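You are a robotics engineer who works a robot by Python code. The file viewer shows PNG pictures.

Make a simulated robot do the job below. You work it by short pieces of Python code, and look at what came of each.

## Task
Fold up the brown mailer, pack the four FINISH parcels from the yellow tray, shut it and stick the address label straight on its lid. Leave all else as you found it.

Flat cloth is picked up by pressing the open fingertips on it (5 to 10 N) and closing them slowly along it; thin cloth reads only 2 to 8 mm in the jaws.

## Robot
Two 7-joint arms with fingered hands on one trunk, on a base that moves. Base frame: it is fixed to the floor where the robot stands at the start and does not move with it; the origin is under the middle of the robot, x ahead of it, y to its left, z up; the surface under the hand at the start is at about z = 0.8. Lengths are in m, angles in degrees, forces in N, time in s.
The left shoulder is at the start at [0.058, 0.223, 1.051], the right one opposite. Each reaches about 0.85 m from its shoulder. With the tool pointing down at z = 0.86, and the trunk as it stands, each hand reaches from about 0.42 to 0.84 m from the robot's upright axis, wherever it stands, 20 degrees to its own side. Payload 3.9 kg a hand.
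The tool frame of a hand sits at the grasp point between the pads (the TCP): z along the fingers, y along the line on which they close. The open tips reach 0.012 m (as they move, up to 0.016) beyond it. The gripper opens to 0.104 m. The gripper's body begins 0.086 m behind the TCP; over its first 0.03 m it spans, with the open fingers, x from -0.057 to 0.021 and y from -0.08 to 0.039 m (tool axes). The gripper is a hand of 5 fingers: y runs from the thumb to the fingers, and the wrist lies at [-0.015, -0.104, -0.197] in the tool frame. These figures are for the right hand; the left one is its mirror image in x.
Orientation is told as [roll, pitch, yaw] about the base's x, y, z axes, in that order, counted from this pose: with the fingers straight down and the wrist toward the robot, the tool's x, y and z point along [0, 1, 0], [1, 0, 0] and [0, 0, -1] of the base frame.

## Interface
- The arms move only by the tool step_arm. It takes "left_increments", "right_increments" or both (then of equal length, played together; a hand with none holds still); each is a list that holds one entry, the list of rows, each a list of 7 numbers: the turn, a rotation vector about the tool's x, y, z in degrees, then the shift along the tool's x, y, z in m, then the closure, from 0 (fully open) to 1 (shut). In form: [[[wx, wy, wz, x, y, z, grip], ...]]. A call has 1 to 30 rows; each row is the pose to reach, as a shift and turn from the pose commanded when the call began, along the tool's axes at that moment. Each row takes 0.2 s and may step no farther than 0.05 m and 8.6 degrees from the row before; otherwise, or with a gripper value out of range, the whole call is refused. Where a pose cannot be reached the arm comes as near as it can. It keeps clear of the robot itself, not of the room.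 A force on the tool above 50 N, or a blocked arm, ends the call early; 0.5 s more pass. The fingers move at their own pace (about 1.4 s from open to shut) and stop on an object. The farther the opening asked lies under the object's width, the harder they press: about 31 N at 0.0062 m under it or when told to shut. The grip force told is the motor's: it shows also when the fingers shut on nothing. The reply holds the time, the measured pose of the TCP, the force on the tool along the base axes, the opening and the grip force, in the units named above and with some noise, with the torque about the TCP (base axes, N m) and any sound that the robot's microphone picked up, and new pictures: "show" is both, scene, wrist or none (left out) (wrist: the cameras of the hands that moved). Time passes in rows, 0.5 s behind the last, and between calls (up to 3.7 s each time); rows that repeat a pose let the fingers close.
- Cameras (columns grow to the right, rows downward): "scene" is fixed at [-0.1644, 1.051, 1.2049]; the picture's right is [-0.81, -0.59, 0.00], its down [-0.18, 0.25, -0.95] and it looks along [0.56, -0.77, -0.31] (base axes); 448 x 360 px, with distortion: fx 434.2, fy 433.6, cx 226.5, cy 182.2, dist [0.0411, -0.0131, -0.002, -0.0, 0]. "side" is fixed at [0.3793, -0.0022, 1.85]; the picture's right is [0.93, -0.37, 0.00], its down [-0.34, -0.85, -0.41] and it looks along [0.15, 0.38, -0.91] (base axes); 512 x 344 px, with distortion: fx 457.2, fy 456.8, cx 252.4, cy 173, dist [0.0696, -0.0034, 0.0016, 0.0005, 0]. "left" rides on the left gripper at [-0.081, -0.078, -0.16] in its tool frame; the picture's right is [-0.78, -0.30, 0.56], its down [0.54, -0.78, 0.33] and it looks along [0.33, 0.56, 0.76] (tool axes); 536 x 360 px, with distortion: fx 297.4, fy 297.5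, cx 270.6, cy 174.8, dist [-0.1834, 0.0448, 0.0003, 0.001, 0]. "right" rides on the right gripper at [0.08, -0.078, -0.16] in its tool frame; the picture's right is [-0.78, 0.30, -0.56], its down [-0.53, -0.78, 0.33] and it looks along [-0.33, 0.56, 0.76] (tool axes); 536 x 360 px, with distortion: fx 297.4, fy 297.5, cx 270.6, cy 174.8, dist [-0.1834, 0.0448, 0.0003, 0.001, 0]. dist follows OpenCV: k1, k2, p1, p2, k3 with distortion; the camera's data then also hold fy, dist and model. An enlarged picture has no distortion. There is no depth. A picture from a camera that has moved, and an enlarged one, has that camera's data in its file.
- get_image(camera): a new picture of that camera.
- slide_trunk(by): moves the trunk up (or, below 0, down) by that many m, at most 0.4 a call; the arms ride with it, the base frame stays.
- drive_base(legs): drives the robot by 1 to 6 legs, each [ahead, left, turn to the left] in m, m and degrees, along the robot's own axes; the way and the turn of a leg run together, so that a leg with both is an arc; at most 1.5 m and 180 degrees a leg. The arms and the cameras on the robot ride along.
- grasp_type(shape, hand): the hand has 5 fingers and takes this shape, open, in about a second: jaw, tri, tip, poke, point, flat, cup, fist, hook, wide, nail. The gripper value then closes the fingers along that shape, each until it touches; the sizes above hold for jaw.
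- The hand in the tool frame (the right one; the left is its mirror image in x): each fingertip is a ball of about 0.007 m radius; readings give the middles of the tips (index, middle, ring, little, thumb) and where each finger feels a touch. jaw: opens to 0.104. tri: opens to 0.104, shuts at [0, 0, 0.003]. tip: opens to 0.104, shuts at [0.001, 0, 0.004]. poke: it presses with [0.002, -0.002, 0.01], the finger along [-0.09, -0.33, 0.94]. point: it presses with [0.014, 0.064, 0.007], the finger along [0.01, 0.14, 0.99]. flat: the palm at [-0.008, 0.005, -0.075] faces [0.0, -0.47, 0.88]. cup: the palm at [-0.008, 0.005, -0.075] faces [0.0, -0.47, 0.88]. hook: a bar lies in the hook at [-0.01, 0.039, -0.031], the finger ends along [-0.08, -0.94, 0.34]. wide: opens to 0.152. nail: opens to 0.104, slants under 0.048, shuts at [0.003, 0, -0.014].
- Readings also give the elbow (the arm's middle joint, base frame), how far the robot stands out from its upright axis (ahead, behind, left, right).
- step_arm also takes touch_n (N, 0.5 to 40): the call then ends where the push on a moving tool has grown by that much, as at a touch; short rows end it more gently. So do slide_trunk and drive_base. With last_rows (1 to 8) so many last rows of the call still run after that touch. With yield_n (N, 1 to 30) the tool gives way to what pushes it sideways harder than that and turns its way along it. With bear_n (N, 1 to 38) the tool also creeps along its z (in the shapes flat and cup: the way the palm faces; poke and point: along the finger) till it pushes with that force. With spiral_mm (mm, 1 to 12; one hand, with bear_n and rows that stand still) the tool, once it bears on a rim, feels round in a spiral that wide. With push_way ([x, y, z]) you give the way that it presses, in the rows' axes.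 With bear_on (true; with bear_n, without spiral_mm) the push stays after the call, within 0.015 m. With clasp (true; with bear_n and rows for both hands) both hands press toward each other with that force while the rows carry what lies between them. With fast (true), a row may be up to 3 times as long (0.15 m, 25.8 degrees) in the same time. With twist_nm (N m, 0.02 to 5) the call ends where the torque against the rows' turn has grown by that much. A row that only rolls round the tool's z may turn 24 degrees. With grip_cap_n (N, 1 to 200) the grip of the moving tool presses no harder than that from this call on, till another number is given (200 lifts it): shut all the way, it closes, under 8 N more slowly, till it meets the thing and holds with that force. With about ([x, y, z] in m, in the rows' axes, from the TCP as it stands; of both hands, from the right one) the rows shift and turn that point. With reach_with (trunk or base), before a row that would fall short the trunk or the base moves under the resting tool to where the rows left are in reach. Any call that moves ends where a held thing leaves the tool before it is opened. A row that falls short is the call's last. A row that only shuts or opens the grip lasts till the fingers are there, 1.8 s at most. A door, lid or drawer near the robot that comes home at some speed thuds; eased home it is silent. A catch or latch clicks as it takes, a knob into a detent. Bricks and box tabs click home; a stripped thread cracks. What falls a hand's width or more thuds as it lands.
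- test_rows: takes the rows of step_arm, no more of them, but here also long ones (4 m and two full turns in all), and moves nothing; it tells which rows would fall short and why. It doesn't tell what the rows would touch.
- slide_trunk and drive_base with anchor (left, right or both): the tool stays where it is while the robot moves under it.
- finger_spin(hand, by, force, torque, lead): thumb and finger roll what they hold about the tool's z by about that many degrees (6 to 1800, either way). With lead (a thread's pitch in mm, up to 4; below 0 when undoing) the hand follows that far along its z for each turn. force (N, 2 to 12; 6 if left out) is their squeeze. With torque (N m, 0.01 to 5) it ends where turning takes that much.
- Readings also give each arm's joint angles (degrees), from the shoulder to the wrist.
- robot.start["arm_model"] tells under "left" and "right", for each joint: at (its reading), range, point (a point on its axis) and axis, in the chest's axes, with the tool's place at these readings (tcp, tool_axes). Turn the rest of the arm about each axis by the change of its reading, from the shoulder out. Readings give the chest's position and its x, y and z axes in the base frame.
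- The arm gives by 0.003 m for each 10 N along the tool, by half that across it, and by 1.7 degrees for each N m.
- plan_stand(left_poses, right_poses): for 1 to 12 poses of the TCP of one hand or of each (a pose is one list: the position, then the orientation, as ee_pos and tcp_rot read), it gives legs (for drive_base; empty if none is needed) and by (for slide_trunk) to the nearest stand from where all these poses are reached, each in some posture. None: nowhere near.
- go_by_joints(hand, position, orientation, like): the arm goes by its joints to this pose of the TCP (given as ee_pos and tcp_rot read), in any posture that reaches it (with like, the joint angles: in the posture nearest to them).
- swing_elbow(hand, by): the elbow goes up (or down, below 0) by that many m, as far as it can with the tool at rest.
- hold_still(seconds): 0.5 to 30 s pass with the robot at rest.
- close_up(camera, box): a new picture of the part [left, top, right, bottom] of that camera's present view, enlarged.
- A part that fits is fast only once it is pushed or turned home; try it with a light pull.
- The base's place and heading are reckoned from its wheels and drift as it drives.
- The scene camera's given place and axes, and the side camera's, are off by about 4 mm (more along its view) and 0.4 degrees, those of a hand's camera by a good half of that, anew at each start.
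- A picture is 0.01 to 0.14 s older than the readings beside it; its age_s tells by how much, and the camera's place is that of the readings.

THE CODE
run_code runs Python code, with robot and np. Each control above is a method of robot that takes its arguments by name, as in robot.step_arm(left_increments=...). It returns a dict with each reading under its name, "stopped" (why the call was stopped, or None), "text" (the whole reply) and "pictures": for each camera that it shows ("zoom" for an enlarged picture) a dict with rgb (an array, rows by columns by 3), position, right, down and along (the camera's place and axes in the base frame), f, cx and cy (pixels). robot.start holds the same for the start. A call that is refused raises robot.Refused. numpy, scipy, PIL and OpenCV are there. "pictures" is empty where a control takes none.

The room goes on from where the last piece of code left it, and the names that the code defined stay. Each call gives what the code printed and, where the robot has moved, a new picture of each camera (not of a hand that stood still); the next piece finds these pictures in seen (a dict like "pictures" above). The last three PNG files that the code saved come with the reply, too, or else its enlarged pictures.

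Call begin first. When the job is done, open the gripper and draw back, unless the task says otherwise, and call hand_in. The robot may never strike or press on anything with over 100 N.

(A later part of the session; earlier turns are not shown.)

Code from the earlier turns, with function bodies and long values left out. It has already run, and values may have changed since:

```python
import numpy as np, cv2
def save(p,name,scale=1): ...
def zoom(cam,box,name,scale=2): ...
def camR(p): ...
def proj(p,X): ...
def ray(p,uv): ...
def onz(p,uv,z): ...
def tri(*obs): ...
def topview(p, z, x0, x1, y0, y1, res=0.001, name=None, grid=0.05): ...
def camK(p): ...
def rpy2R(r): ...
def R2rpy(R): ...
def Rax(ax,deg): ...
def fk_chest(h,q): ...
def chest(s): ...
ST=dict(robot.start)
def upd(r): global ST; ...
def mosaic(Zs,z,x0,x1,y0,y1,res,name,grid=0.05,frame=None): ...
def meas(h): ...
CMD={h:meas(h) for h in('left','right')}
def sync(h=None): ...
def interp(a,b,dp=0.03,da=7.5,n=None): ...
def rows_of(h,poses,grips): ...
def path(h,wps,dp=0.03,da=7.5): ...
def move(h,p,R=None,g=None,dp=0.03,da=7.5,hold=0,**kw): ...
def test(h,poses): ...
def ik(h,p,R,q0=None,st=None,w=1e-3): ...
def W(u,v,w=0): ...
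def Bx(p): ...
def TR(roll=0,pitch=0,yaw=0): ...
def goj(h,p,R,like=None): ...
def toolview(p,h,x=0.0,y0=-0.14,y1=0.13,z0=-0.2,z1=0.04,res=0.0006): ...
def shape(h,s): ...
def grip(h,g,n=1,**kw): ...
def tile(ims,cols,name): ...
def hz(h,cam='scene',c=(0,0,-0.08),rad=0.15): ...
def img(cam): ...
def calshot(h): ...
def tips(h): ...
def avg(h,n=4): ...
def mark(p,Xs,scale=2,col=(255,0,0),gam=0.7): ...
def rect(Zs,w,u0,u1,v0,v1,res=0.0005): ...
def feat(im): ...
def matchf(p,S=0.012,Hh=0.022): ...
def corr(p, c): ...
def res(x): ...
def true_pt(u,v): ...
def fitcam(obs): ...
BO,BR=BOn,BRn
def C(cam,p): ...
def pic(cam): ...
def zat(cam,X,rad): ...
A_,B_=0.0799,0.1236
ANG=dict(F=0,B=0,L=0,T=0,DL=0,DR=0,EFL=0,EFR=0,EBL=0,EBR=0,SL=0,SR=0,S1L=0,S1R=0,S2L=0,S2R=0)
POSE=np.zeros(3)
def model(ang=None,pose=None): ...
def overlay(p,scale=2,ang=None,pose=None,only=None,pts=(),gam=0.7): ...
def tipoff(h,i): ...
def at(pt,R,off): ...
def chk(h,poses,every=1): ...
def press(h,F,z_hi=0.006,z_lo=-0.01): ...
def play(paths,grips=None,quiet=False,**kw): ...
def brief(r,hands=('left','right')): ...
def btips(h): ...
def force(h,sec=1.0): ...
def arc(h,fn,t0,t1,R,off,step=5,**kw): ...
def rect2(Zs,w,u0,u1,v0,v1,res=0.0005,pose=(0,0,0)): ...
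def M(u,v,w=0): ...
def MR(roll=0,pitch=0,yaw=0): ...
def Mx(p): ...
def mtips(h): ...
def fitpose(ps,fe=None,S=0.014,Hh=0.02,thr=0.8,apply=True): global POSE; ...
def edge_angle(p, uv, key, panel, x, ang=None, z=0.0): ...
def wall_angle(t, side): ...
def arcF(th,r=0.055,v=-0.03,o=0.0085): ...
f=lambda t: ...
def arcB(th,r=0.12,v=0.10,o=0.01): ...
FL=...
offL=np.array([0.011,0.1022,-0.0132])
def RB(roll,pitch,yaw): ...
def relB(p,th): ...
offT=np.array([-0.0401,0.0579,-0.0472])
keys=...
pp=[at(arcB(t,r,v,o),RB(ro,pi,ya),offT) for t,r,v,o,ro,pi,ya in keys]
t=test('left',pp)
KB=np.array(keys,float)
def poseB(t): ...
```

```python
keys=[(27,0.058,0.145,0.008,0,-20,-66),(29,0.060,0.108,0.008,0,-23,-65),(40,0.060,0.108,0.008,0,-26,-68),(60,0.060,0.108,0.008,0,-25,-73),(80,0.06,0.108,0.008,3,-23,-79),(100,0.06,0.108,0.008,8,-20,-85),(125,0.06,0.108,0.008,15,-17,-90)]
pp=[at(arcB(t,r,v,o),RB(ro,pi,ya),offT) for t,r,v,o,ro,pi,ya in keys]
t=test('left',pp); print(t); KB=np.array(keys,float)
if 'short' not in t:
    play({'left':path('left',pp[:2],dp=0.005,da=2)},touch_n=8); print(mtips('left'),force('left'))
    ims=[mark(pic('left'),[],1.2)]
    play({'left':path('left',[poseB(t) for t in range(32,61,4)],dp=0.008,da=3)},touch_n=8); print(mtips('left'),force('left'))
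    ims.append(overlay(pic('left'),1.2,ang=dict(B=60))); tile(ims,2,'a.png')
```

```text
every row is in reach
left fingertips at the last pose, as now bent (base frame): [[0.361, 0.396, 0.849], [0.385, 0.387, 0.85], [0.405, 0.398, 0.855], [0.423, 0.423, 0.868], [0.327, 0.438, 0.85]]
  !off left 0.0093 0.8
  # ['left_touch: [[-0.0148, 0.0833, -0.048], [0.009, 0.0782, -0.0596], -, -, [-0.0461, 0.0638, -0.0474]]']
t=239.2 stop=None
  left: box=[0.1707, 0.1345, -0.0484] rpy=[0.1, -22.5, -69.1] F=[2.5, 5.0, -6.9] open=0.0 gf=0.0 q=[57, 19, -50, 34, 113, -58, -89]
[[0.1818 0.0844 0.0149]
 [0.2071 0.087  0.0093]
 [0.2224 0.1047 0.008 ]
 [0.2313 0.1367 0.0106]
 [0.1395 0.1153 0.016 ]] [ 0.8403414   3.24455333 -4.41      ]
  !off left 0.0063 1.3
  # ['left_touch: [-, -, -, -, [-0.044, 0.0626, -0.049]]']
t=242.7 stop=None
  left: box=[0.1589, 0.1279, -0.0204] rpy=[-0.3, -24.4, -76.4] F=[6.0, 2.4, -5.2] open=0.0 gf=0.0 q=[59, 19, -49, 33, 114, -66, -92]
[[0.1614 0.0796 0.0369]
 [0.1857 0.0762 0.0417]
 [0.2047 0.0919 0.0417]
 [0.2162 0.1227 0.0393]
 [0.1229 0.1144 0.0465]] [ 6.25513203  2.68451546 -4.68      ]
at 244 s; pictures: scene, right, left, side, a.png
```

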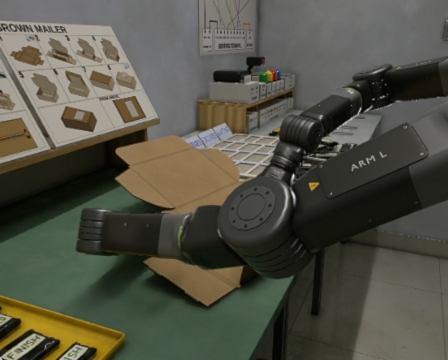

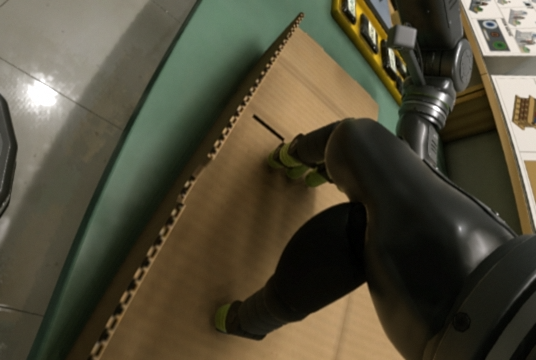

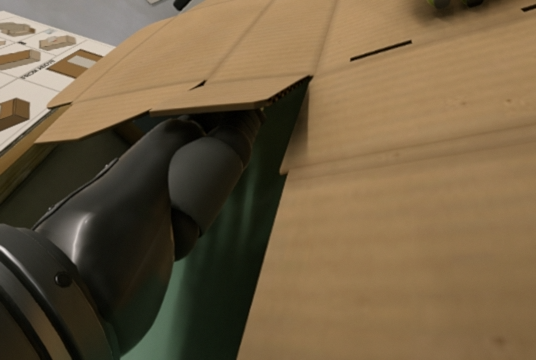

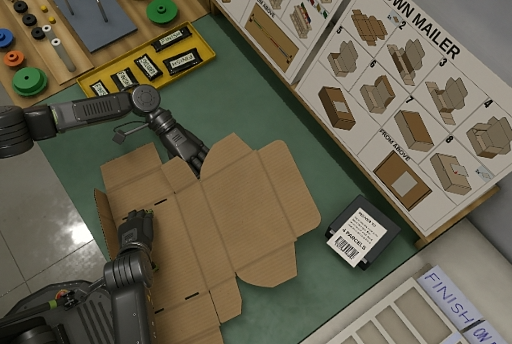

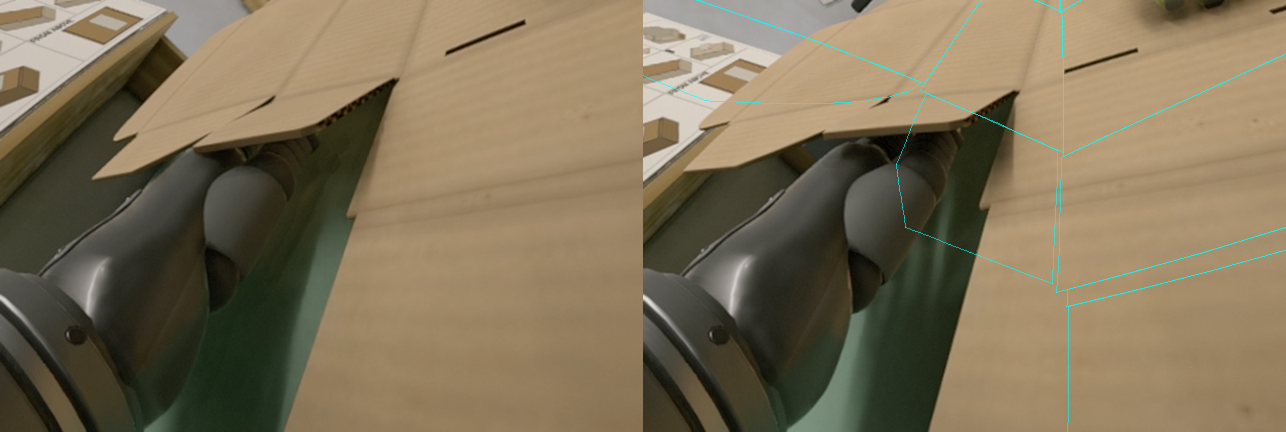

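```python
print(btips('right'),force('right')); sync('right')
r=play({'right':[CMD['right']]*12},bear_n=27,bear_on=True,push_way=[float(x) for x in CMD['right'][1].T@np.array([0,0,-1.])])
print(btips('right'),force('right'),force('left'),mtips('left'))
zs=zat('side',W(0.08,0.03,0.0),0.25); fitpose([zs,pic('right'),pic('left')],fe=FL,S=0.025)
overlay(zs,2,ang=dict(B=55)).save('a.png'); overlay(pic('left'),2,ang=dict(B=55)).save('b.png')
```

```text
[[-0.0219  0.0687  0.0222]
 [-0.004   0.0677  0.0251]
 [ 0.0114  0.0679  0.0318]
 [ 0.0217  0.0635  0.0531]
 [-0.0268 -0.0467  0.0228]] [-3.94870581 -0.57534546 14.16      ]
  # ['right_mean force: [-6.11, -1.84, 24.86]', 'right_touch: [-, [-0.0072, 0.0605, 0.0108], -, -, [0.0036, -0.0646, 0.0076]]']
t=249.7 stop=None
  right: box=[-0.0206, 0.0125, 0.0236] rpy=[-12.4, -1.0, 84.6] F=[-5.8, -1.1, 26.9] open=0.0937 gf=0.0 q=[79, 32, -100, 105, 68, -38, -9]
[[-0.0209  0.0707  0.0205]
 [-0.0037  0.0699  0.0238]
 [ 0.0124  0.0698  0.0304]
 [ 0.0224  0.0653  0.0518]
 [-0.0259 -0.0459  0.0214]] [-5.66233325 -0.76842841 26.44      ] [ 1.78467999  2.06141149 -9.16      ] [[0.1566 0.0765 0.0398]
 [0.1817 0.0726 0.0397]
 [0.201  0.088  0.0401]
 [0.2123 0.1188 0.0388]
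 [0.1228 0.11   0.0434]]
pose [ 0.0072 -0.017  -6.6164] n 4 err mm [7.3, 20.8, 6.9, 0.3]
at 254 s; pictures: scene, right, left, side, a.png, b.png
```

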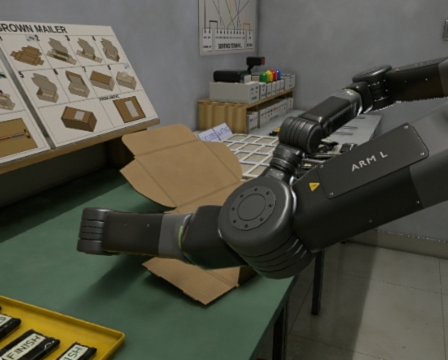

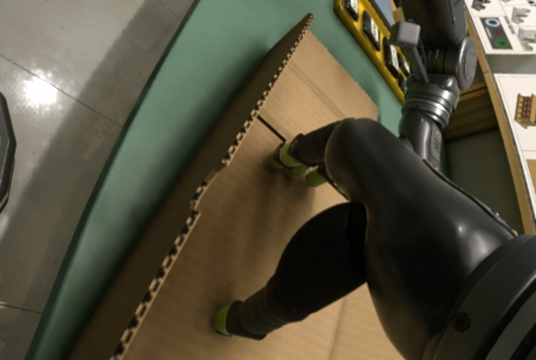

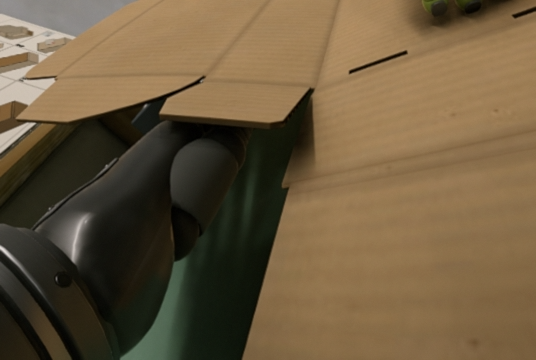

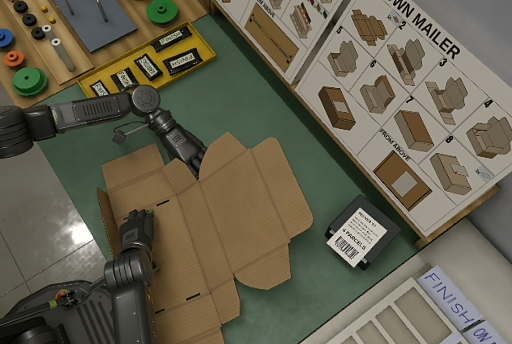

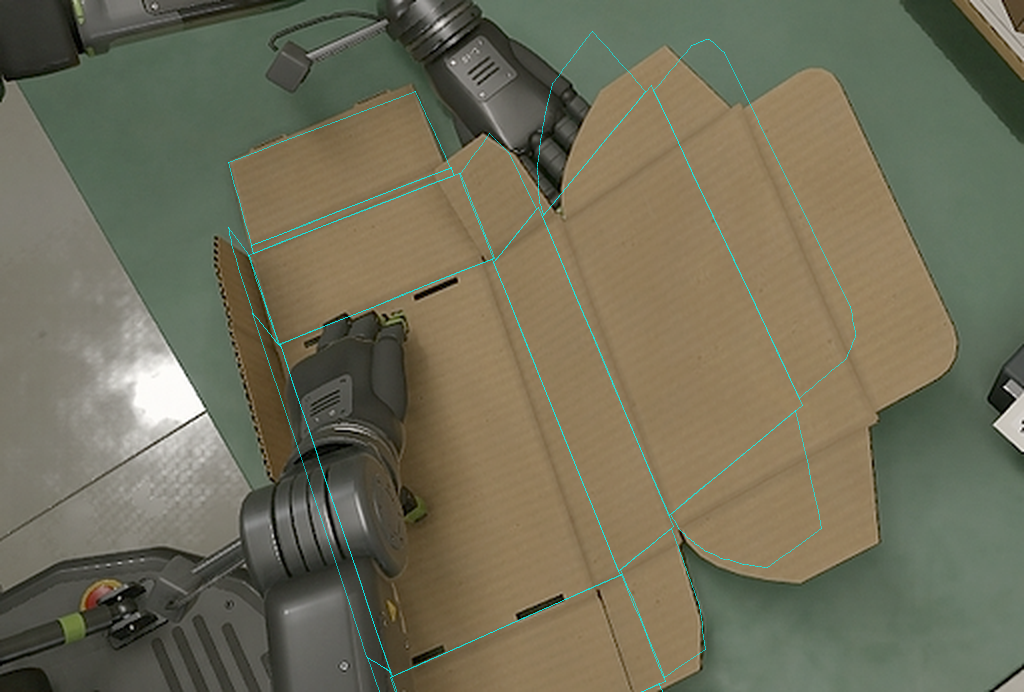

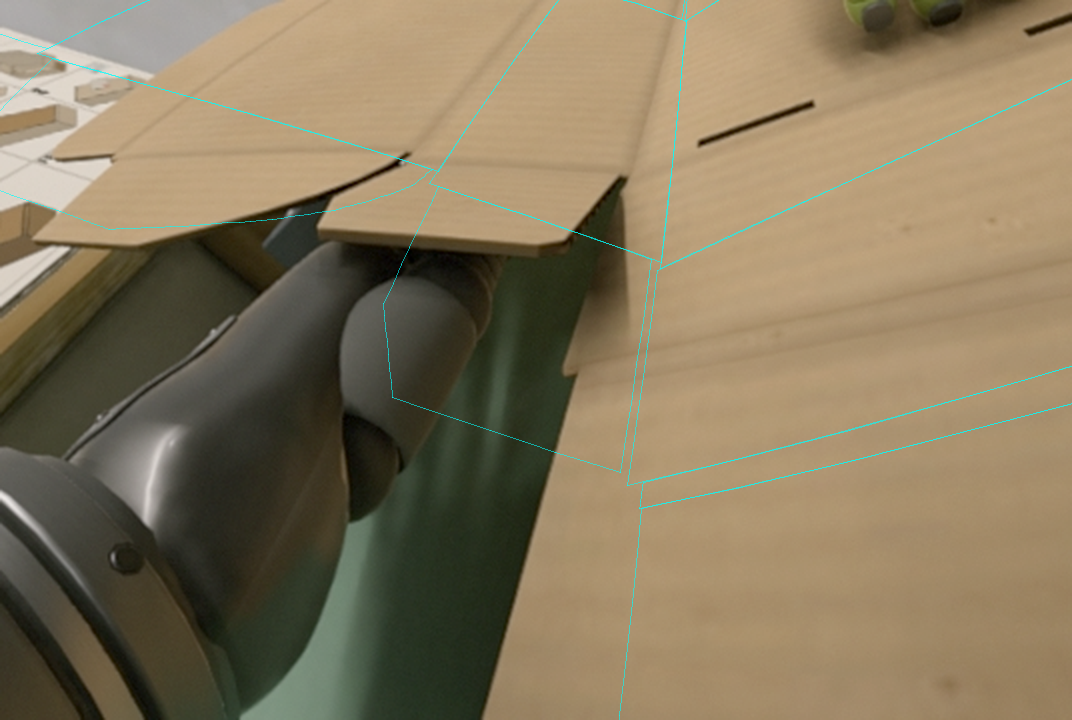

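```python
POSE=np.array([-0.0011,-0.0156,-4.65])
def poseB(t,r=None):
    k=[np.interp(t,KB[1:,0],KB[1:,i]) for i in range(7)]; return at(arcB(t,r or k[1],k[2],k[3]),RB(*k[4:]),offT)
print(Mx(CMD['left'][0]+CMD['left'][1]@offT), Mx(arcB(70,0.05,0.108,0.008)))
play({'left':path('left',[poseB(70,0.05)],dp=0.003,da=2)}); upd(robot.hold_still(seconds=1.5))
print(btips('right'),force('right'),force('left'),mtips('left'))
zs=zat('side',W(0.08,0.03,0.0),0.25); fitpose([zs,pic('right'),pic('left')],fe=FL,S=0.025,apply=False)
overlay(zs,2,ang=dict(B=65)).save('a.png'); overlay(pic('left'),2,ang=dict(B=65)).save('b.png')
```

```text
[0.11685724 0.10796042 0.04946152] [0.10451855 0.108      0.04574847]
  # ['left_touch: [-, -, -, -, [-0.0381, 0.0628, -0.0522]]']
t=257.0 stop=None
  left: box=[0.148, 0.1255, -0.0202] rpy=[1.3, -24.2, -80.5] F=[5.1, 3.3, -1.2] open=0.0961 gf=0.1 q=[59, 19, -50, 35, 114, -68, -94]
[[-0.0193  0.0706  0.0097]
 [-0.0023  0.0715  0.0116]
 [ 0.0131  0.0711  0.0194]
 [ 0.0232  0.0668  0.0408]
 [-0.024  -0.0464  0.0112]] [-1.84214653  0.40061971 26.78      ] [ 3.89374912  1.83529774 -0.5       ] [[0.1448 0.0753 0.0424]
 [0.1697 0.0702 0.0426]
 [0.1897 0.0846 0.0432]
 [0.2027 0.1152 0.0419]
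 [0.1134 0.1113 0.0466]]
pose [-4.6000e-03 -2.2400e-02 -9.2355e+00] n 5 err mm [1.0, 0.5, 1.8, 0.7, 6.3]
at 262 s; pictures: scene, right, left, side, a.png, b.png
```

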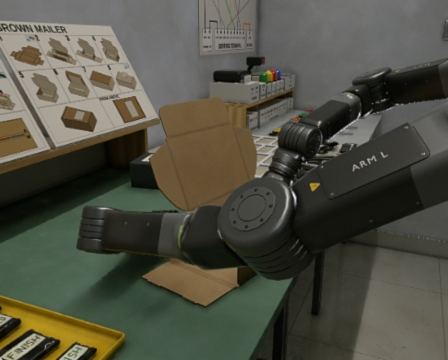

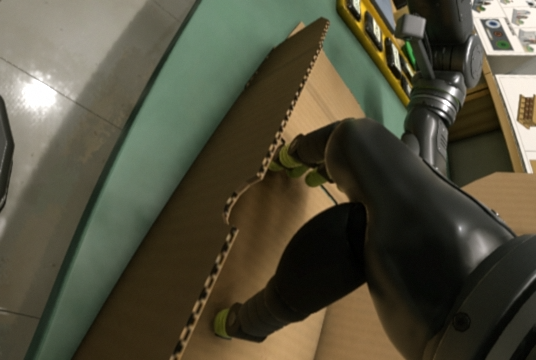

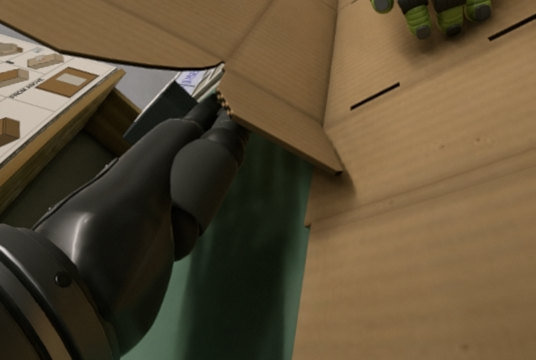

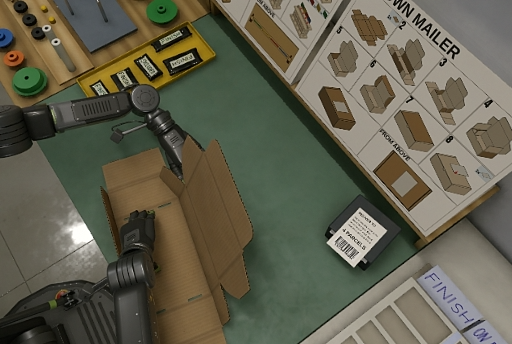

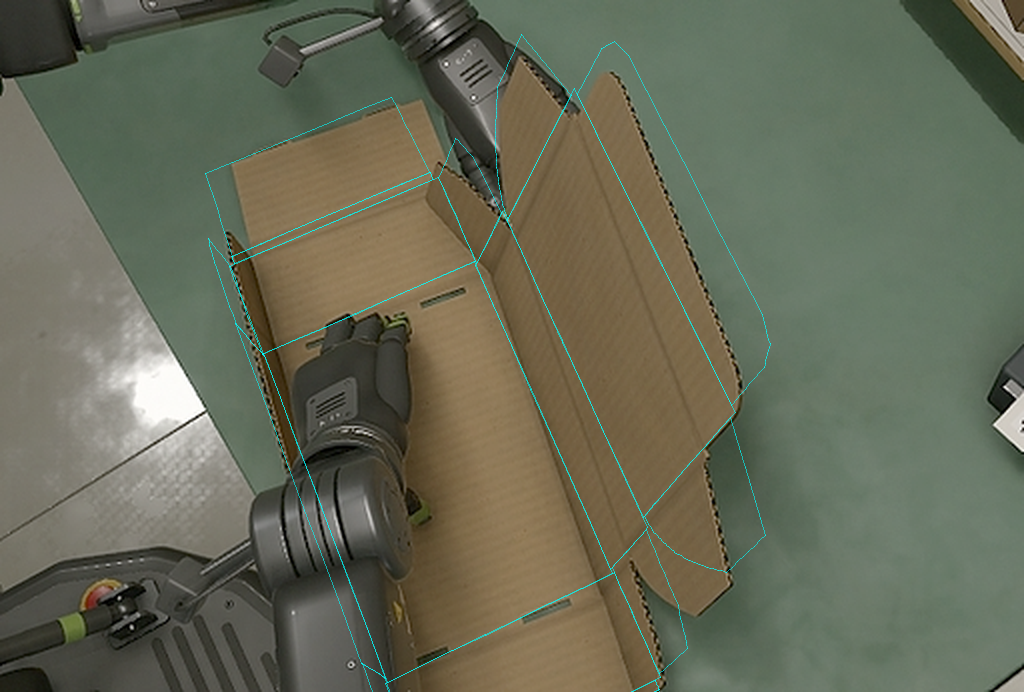

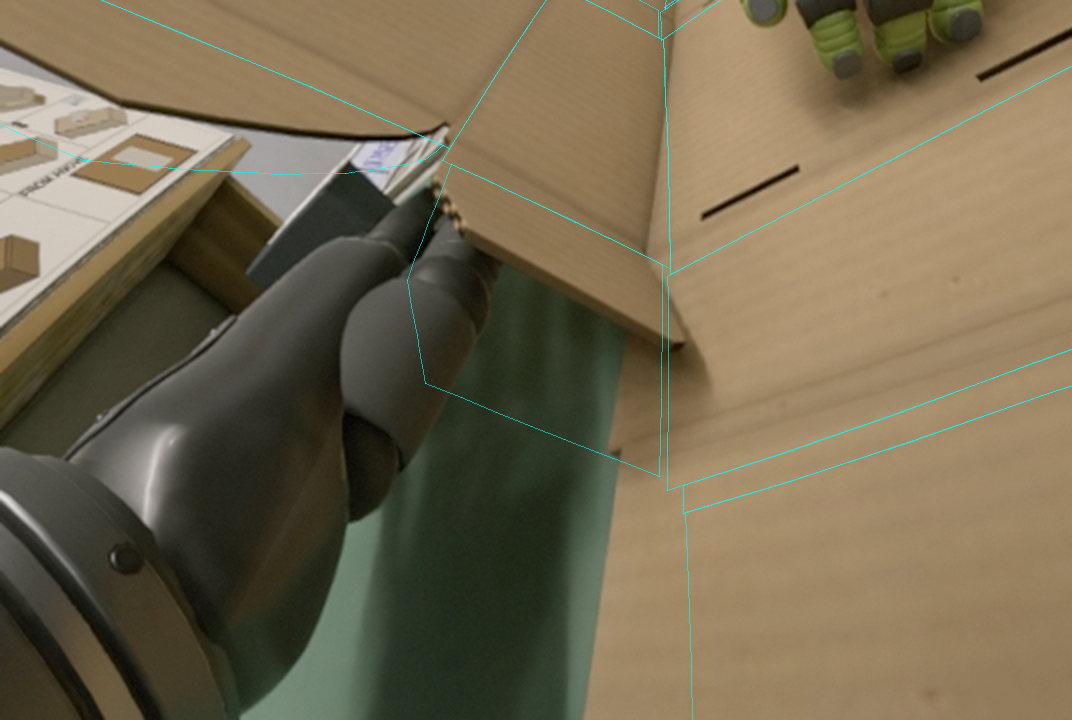

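```python
POSE=np.array([-0.0046,-0.0224,-9.2])
sync('left')
move('left',CMD['left'][0]+BR@np.array([0.012,0.0,-0.004]),dp=0.004)
def bear(h,F,n=6,**kw):
    return play({h:[CMD[h]]*n},bear_n=F,bear_on=True,push_way=[float(x) for x in CMD[h][1].T@np.array([0,0,-1.])],**kw)
sync('right'); bear('right',8,8,quiet=True); sync('right')
def drag(h,du,dv,dyaw,F=8,c=None,n=None):
    p,R=CMD[h]; c=p if c is None else c
    n=n or int(max(abs(dyaw)/1.5,np.hypot(du,dv)/0.003,4))
    pp=[(c+Rax([0,0,1],dyaw*k/n)@(p-c)+BR@np.array([du,dv,0])*k/n,Rax([0,0,1],dyaw*k/n)@R) for k in range(1,n+1)]
    return play({h:pp},bear_n=F,bear_on=True,push_way=[float(x) for x in R.T@np.array([0,0,-1.])])
drag('right',0.0,0.008,13)
zs=zat('side',W(0.03,0.0,0.0),0.25)
POSE=np.array([-0.002,-0.012,2.0]); fitpose([zs,pic('right'),pic('left')],fe=FL,S=0.025)
overlay(zs,2,ang=dict(B=40)).save('a.png'); overlay(pic('left'),2,ang=dict(B=40)).save('b.png'); print(force('left'),mtips('left'))
```

```text
# ['left_touch: [-, -, -, -, [-0.0417, 0.0574, -0.0526]]']
t=265.8 stop=None
  left: box=[0.1584, 0.1261, -0.0262] rpy=[1.8, -23.8, -81.0] F=[1.5, 0.6, -0.4] open=0.0961 gf=0.0 q=[62, 15, -49, 24, 114, -70, -99]
  # ['right_touch: [[0.0083, 0.0492, 0.0105], -, -, -, [0.0034, -0.064, 0.0075]]']
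t=270.3 stop=None
  right: box=[-0.0181, 0.018, 0.0136] rpy=[-11.9, -1.6, 98.1] F=[0.5, -2.4, 7.7] open=0.0935 gf=0.0 q=[79, 31, -99, 99, 88, -37, -38]
fitpose: too few 1
[ 1.09410285  0.2398728  -0.77      ] [[0.1641 0.0539 0.0339]
 [0.1882 0.0459 0.0341]
 [0.2098 0.0578 0.035 ]
 [0.2277 0.086  0.0344]
 [0.1366 0.0936 0.0386]]
at 273 s; pictures: scene, right, left, side, a.png, b.png
```

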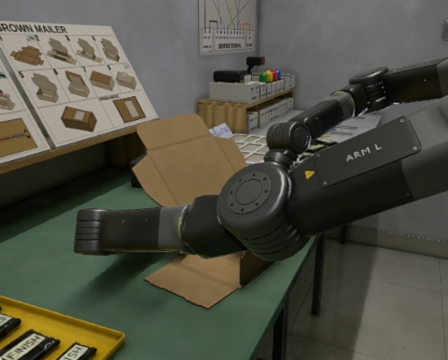

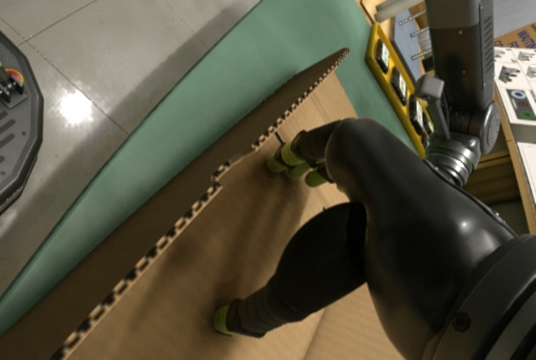

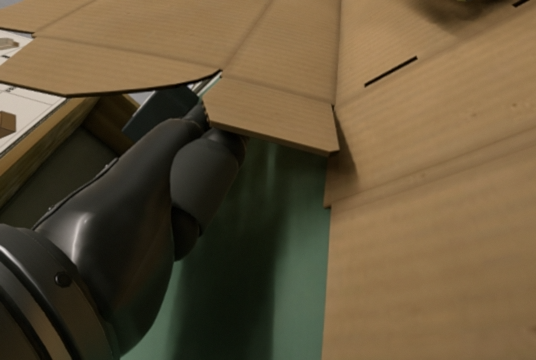

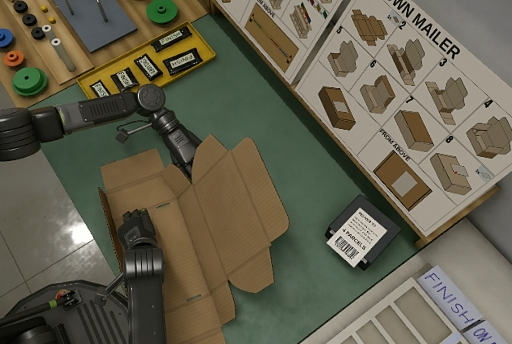

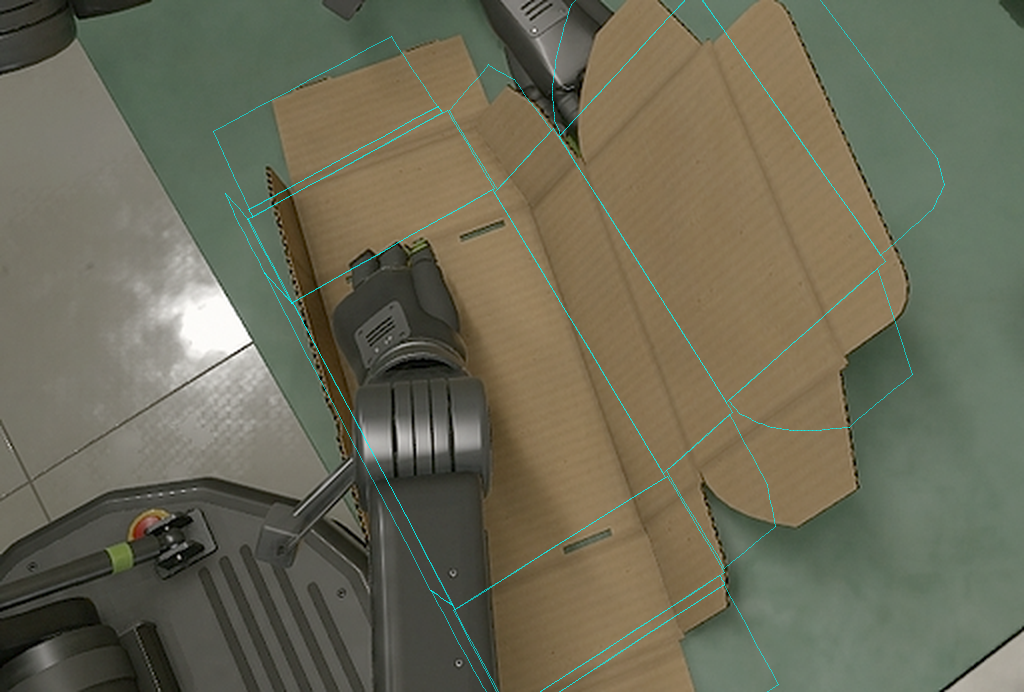

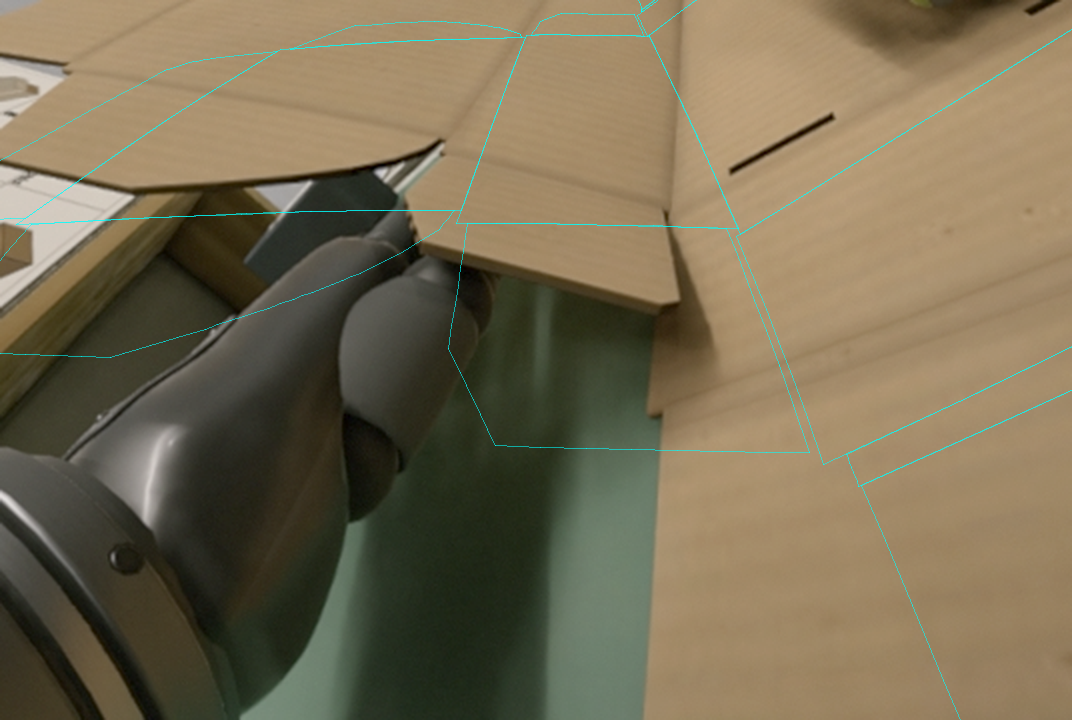

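```python
sync()
move('left',CMD['left'][0]+BR@np.array([0.008,0.03,-0.004]),dp=0.005,quiet=True)
move('left',CMD['left'][0]+BR@np.array([-0.02,0.08,0.02]),dp=0.01,quiet=True)
move('left',W(0.05,0.33,0.12),TR(0,0,-50))
sync('right'); move('right',CMD['right'][0]+[0,0,0.04],dp=0.01,quiet=True); sync('right')
move('right',W(-0.04,0.0,0.14),TR(0,0,70),quiet=True)
move('right',W(-0.08,0.0,0.14),TR(0,0,-7),g=0.6); sync()
zs=zat('side',W(0.03,0.0,0.0),0.25)
POSE=np.array([-0.003,-0.02,-7.0]); fitpose([zs,pic('right'),pic('left')],fe=FL,S=0.02)
overlay(zs,2,ang=dict(B=40)).save('a.png'); overlay(pic('left'),2,ang=dict(B=40)).save('b.png')
```

```text
# ['left_touch: [-, -, -, -, [-0.0486, 0.0617, -0.0475]]', 'left hand out of reach, approached as far as the arm can: row 5 (row 5: joint 4 at its end (1 is at the shoulder); short by 0.005 m and 0.0 degrees)']
Traceback (most recent call last):
  File "code41", line 3, in <module>
    move('left',CMD['left'][0]+BR@np.array([0.008,0.03,-0.004]),dp=0.005,quiet=True)
    ~~~~^^^^^^^^^^^^^^^^^^^^^^^^^^^^^^^^^^^^^^^^^^^^^^^^^^^^^^^^^^^^^^^^^^^^^^^^^^^^
  File "code11", line 50, in move
    return play({h:pp},{h:g},**kw)
  File "code21", line 28, in play
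    if short: raise RuntimeError('fell short')
              ^^^^^^^^^^^^^^^^^^^^^^^^^^^^^^^^
RuntimeError: fell short
at 278 s; pictures: scene, left, side
```

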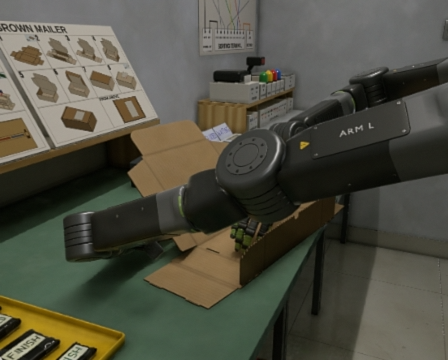

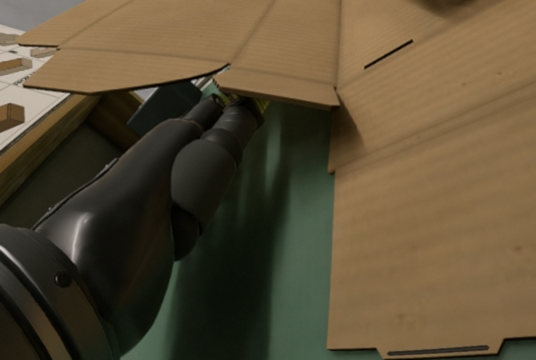

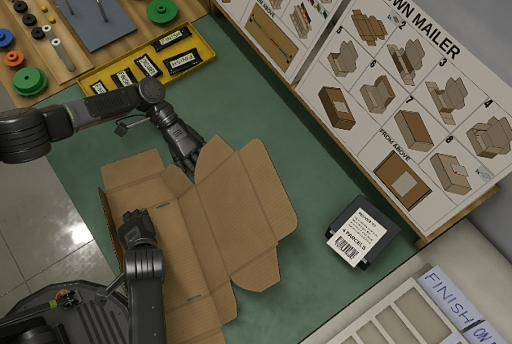

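```python
sync(); t0=Bx(CMD['left'][0]+CMD['left'][1]@offT); print(t0)
pp=path('left',[at(W(t0[0]+0.0,t0[1]+0.03,t0[2]-0.008),TR(0,-22,-68),offT),at(W(t0[0]-0.02,t0[1]+0.10,t0[2]-0.004),TR(0,-20,-58),offT),(W(0.05,0.36,0.10),TR(0,0,-45))],dp=0.01,da=3)
t=test('left',pp[:30]); print(t)
if 'short' not in t:
    play({'left':pp})
    sync('right'); move('right',CMD['right'][0]+[0,0,0.04],dp=0.01,quiet=True); sync('right')
    move('right',W(-0.04,0.0,0.14),TR(0,0,70),quiet=True)
    move('right',W(-0.08,0.0,0.14),TR(0,0,-7),g=0.6); sync()
    zs=zat('side',W(0.03,0.0,0.0),0.25)
    POSE=np.array([-0.003,-0.02,-7.0]); fitpose([zs,pic('right'),pic('left')],fe=FL,S=0.02)
    overlay(zs,2,ang=dict(B=40)).save('a.png'); overlay(pic('left'),2,ang=dict(B=40)).save('b.png')
```

```text
[0.12932332 0.10273892 0.03671117]
every row is in reach
left fingertips at the last pose, as now bent (base frame): [[0.359, 0.619, 0.909], [0.381, 0.631, 0.905], [0.388, 0.654, 0.908], [0.382, 0.685, 0.916], [0.311, 0.624, 0.929]]
t=288.4 stop=None
  left: box=[0.0476, 0.3595, 0.099] rpy=[0.0, -0.1, -45.0] F=[0.7, -0.1, 0.9] open=0.0961 gf=0.0 q=[57, 67, -54, 92, 94, -60, -30]
t=294.1 stop=None
  right: box=[-0.0809, 0.0004, 0.1413] rpy=[0.0, -0.2, -7.0] F=[0.1, -0.0, 0.3] open=0.0415 gf=0.1 q=[94, 18, -95, 126, 54, -102, 114]
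pose [-7.4000e-03 -2.2800e-02 -8.9124e+00] n 9 err mm [0.4, 1.2, 0.1, 0.2, 1.3, 2.8, 7.3, 1.5, 2.0]
at 294 s; pictures: scene, right, left, side, a.png, b.png
```

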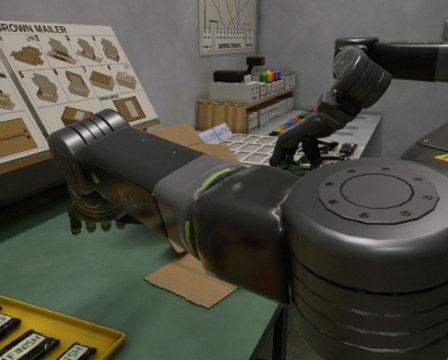

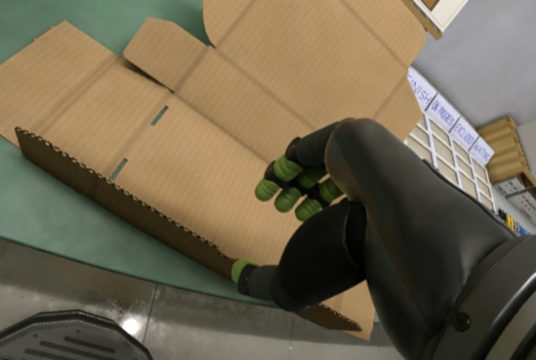

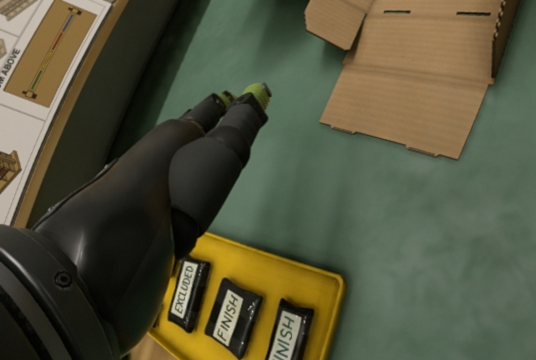

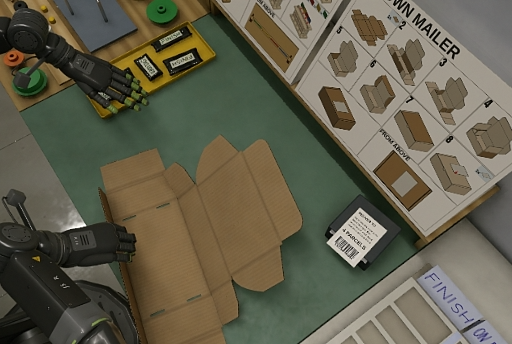

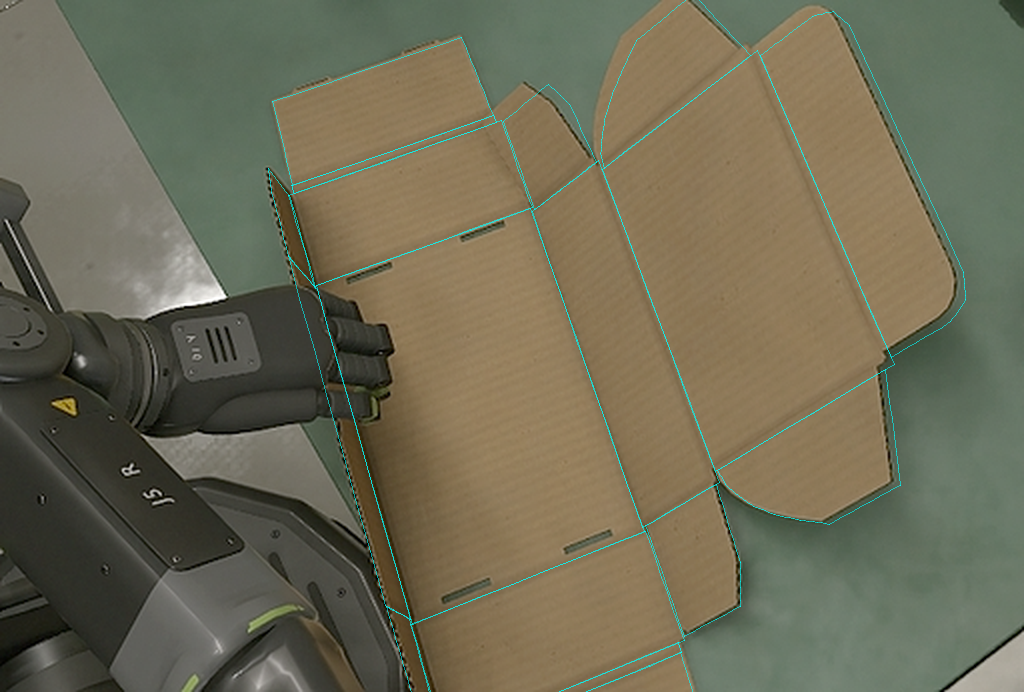

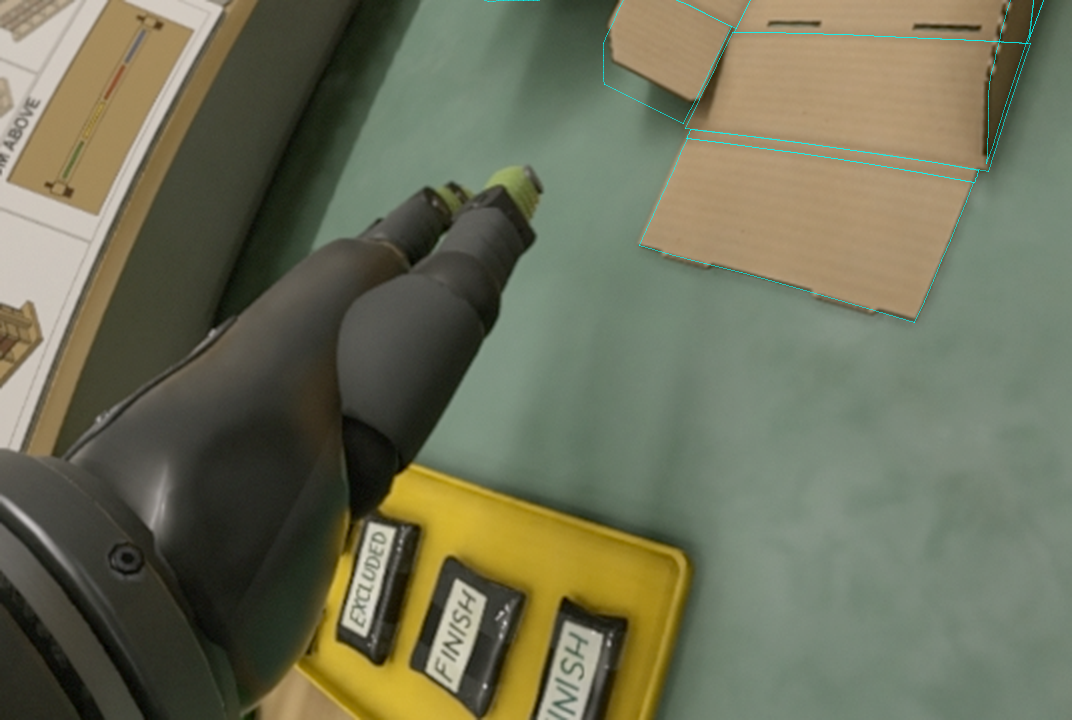

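```python
ANG.update(B=41,EBL=15,DL=8)
def relocate(h,target,vg=0.03,wg=0.047,lift=0.004,release=True):
    global POSE
    move(h,M(-A_-0.001,vg,0.125),MR(),g=0.6,quiet=True); sync(h)
    move(h,M(-A_-0.001,vg,wg),MR(),dp=0.015,quiet=True)
    grip(h,1.0,3,grip_cap_n=20,quiet=True)
    p0=POSE.copy(); n=int(max(abs(target[2]-p0[2])/1.5,np.hypot(*(target[:2]-p0[:2]))/0.005,3)); pp=[]
    for k in range(n+1):
        POSE=p0+(target-p0)*k/n; pp.append((M(-A_-0.001,vg,wg+lift),MR()))
    pp.append((M(-A_-0.001,vg,wg),MR()))
    play({h:pp})
    if release:
        grip(h,0.6,2,quiet=True); sync(h); move(h,M(-A_,vg,0.135),MR(),dp=0.02,quiet=True)
relocate('right',np.array([-0.022,-0.012,6.0]))
zs=zat('side',W(0.03,0.0,0.0),0.25)
POSE[2]=4; fitpose([zs,pic('left')],fe=FL,S=0.02)
overlay(zs,2).save('a.png')
```

```text
# ['right_touch: [[0.0077, 0.0017, 0.005], [-0.0114, -0.0007, 0.0035], [-0.027, -0.0033, -0.0001], -, [0.0008, -0.0026, 0.003]]']
t=301.8 stop=None
  right: box=[-0.1045, 0.0107, 0.0469] rpy=[0.2, 0.2, 5.9] F=[0.0, 0.2, 1.5] open=0.0001 gf=19.8 q=[88, 17, -110, 127, 37, -88, 112]
pose [-0.0286 -0.0213 -1.3415] n 6 err mm [0.6, 0.3, 0.1, 1.8, 0.7, 0.8]
at 305 s; pictures: scene, right, side, a.png
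```

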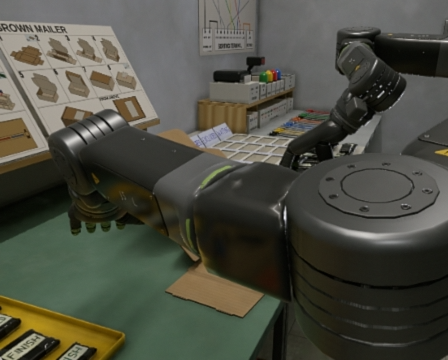

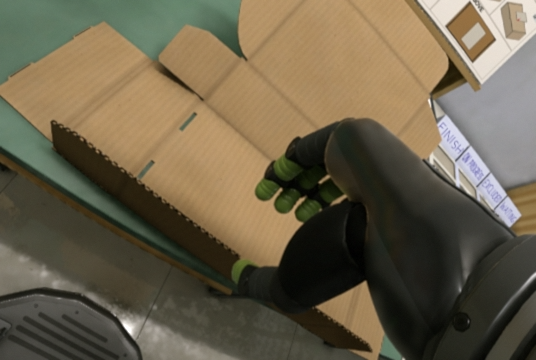

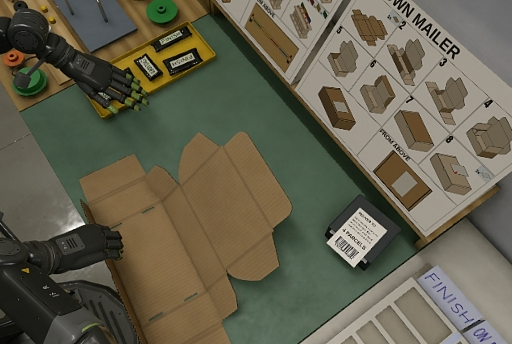

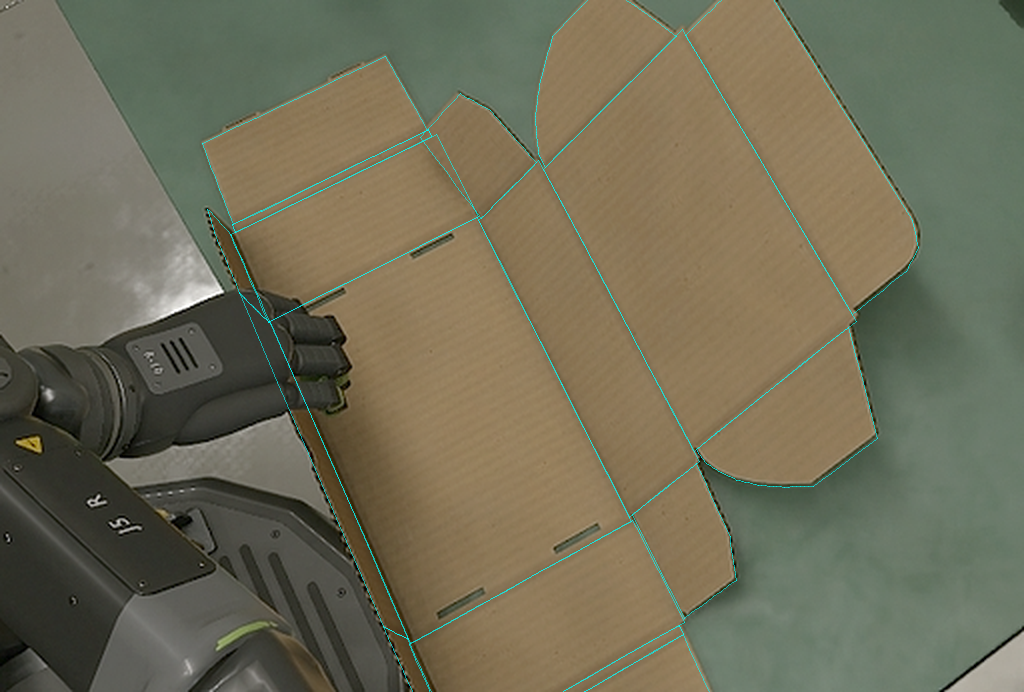

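```python
def hold_floor(h,u,v,yaw,roll=0,F=16,g=0.0,wtop=0.135,mid=None):
    Rh=BR@Rax([0,0,1],POSE[2])@Rax([0,1,0],-roll)@rpy2R([0,0,yaw])
    move(h,M(u,v,wtop),Rh,g=g,quiet=True); sync(h)
    move(h,M(u,v,0.026),Rh,dp=0.02,quiet=True)
    move(h,M(u,v,0.004),Rh,dp=0.003,touch_n=3,quiet=True)
    bear(h,F,8); print(mtips(h))
hold_floor('right',-0.012,0.035,88,roll=15,F=18)
keys=[(30,0.06,0.10,0.008,0,-23,-70),(36,0.060,0.10,0.008,0,-25,-72),(45,0.060,0.10,0.008,0,-26,-74),(60,0.060,0.10,0.008,0,-25,-78),(80,0.059,0.10,0.008,3,-23,-83),(100,0.058,0.10,0.008,8,-20,-88),(130,0.057,0.10,0.008,15,-17,-92)]
KB=np.array(keys,float)
pre=[at(arcB(36,0.065,0.25,0.008)+[0,0,0.03],RB(0,-20,-62),offT),at(arcB(34,0.065,0.21,0.008),RB(0,-23,-64),offT),poseB(36)]
pp=path('left',pre,dp=0.012,da=4); t=test('left',pre+[poseB(x) for x in(45,60,70,80,100,125)]); print(t)
if 'short' not in t:
    play({'left':path('left',pre[:1])}); sync('left')
    play({'left':path('left',pre[1:],dp=0.01,da=3)},touch_n=5); print(mtips('left'),force('left'))
    fitpose([zat('side',W(0.0,0.0,0.0),0.25),pic('left')],fe=FL,S=0.012)
    overlay(pic('left'),2).save('a.png')
```

```text
# ['right_mean force: [-0.38, -1.77, 15.91]', 'right_touch: [[0.0083, 0.0578, 0.0075], [-0.0064, 0.0635, 0.0123], -, -, [0.003, -0.067, 0.0059]]']
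t=313.8 stop=None
  right: box=[-0.0408, 0.0154, 0.0097] rpy=[-15.2, -1.3, 87.0] F=[-0.5, -4.5, 20.1] open=0.0966 gf=0.1 q=[91, 29, -118, 109, 55, -26, 9]
[[-0.0168  0.094   0.0066]
 [-0.0002  0.0962  0.0101]
 [ 0.0159  0.0941  0.0172]
 [ 0.0247  0.0899  0.0394]
 [-0.0132 -0.0243  0.0078]]
every row is in reach
left fingertips at the last pose, as now bent (base frame): [[0.332, 0.38, 0.849], [0.355, 0.372, 0.853], [0.375, 0.383, 0.859], [0.393, 0.411, 0.866], [0.297, 0.422, 0.851]]
t=316.6 stop=None
  left: box=[0.1337, 0.2798, -0.0021] rpy=[0.3, -19.8, -63.4] F=[1.0, -0.6, -0.1] open=0.0961 gf=0.2 q=[52, 40, -47, 54, 114, -61, -80]
  # ['left_touch: [-, -, -, -, [-0.0404, 0.0403, -0.0639]]']
t=324.1 stop=None
  left: box=[0.1351, 0.1159, -0.0359] rpy=[-0.4, -25.1, -73.2] F=[0.9, 0.7, 0.0] open=0.0961 gf=0.1 q=[52, 24, -49, 48, 112, -58, -84]
[[0.1728 0.0654 0.0276]
 [0.1979 0.0618 0.0273]
 [0.2171 0.0774 0.0271]
 [0.2281 0.1081 0.0244]
 [0.1335 0.0989 0.031 ]] [ 0.07459587  0.17127596 -0.11      ]
pose [-0.0282 -0.0211 -1.3476] n 6 err mm [3.6, 0.5, 0.3, 0.8, 0.5, 2.0]
at 326 s; pictures: scene, right, left, side, a.png
```

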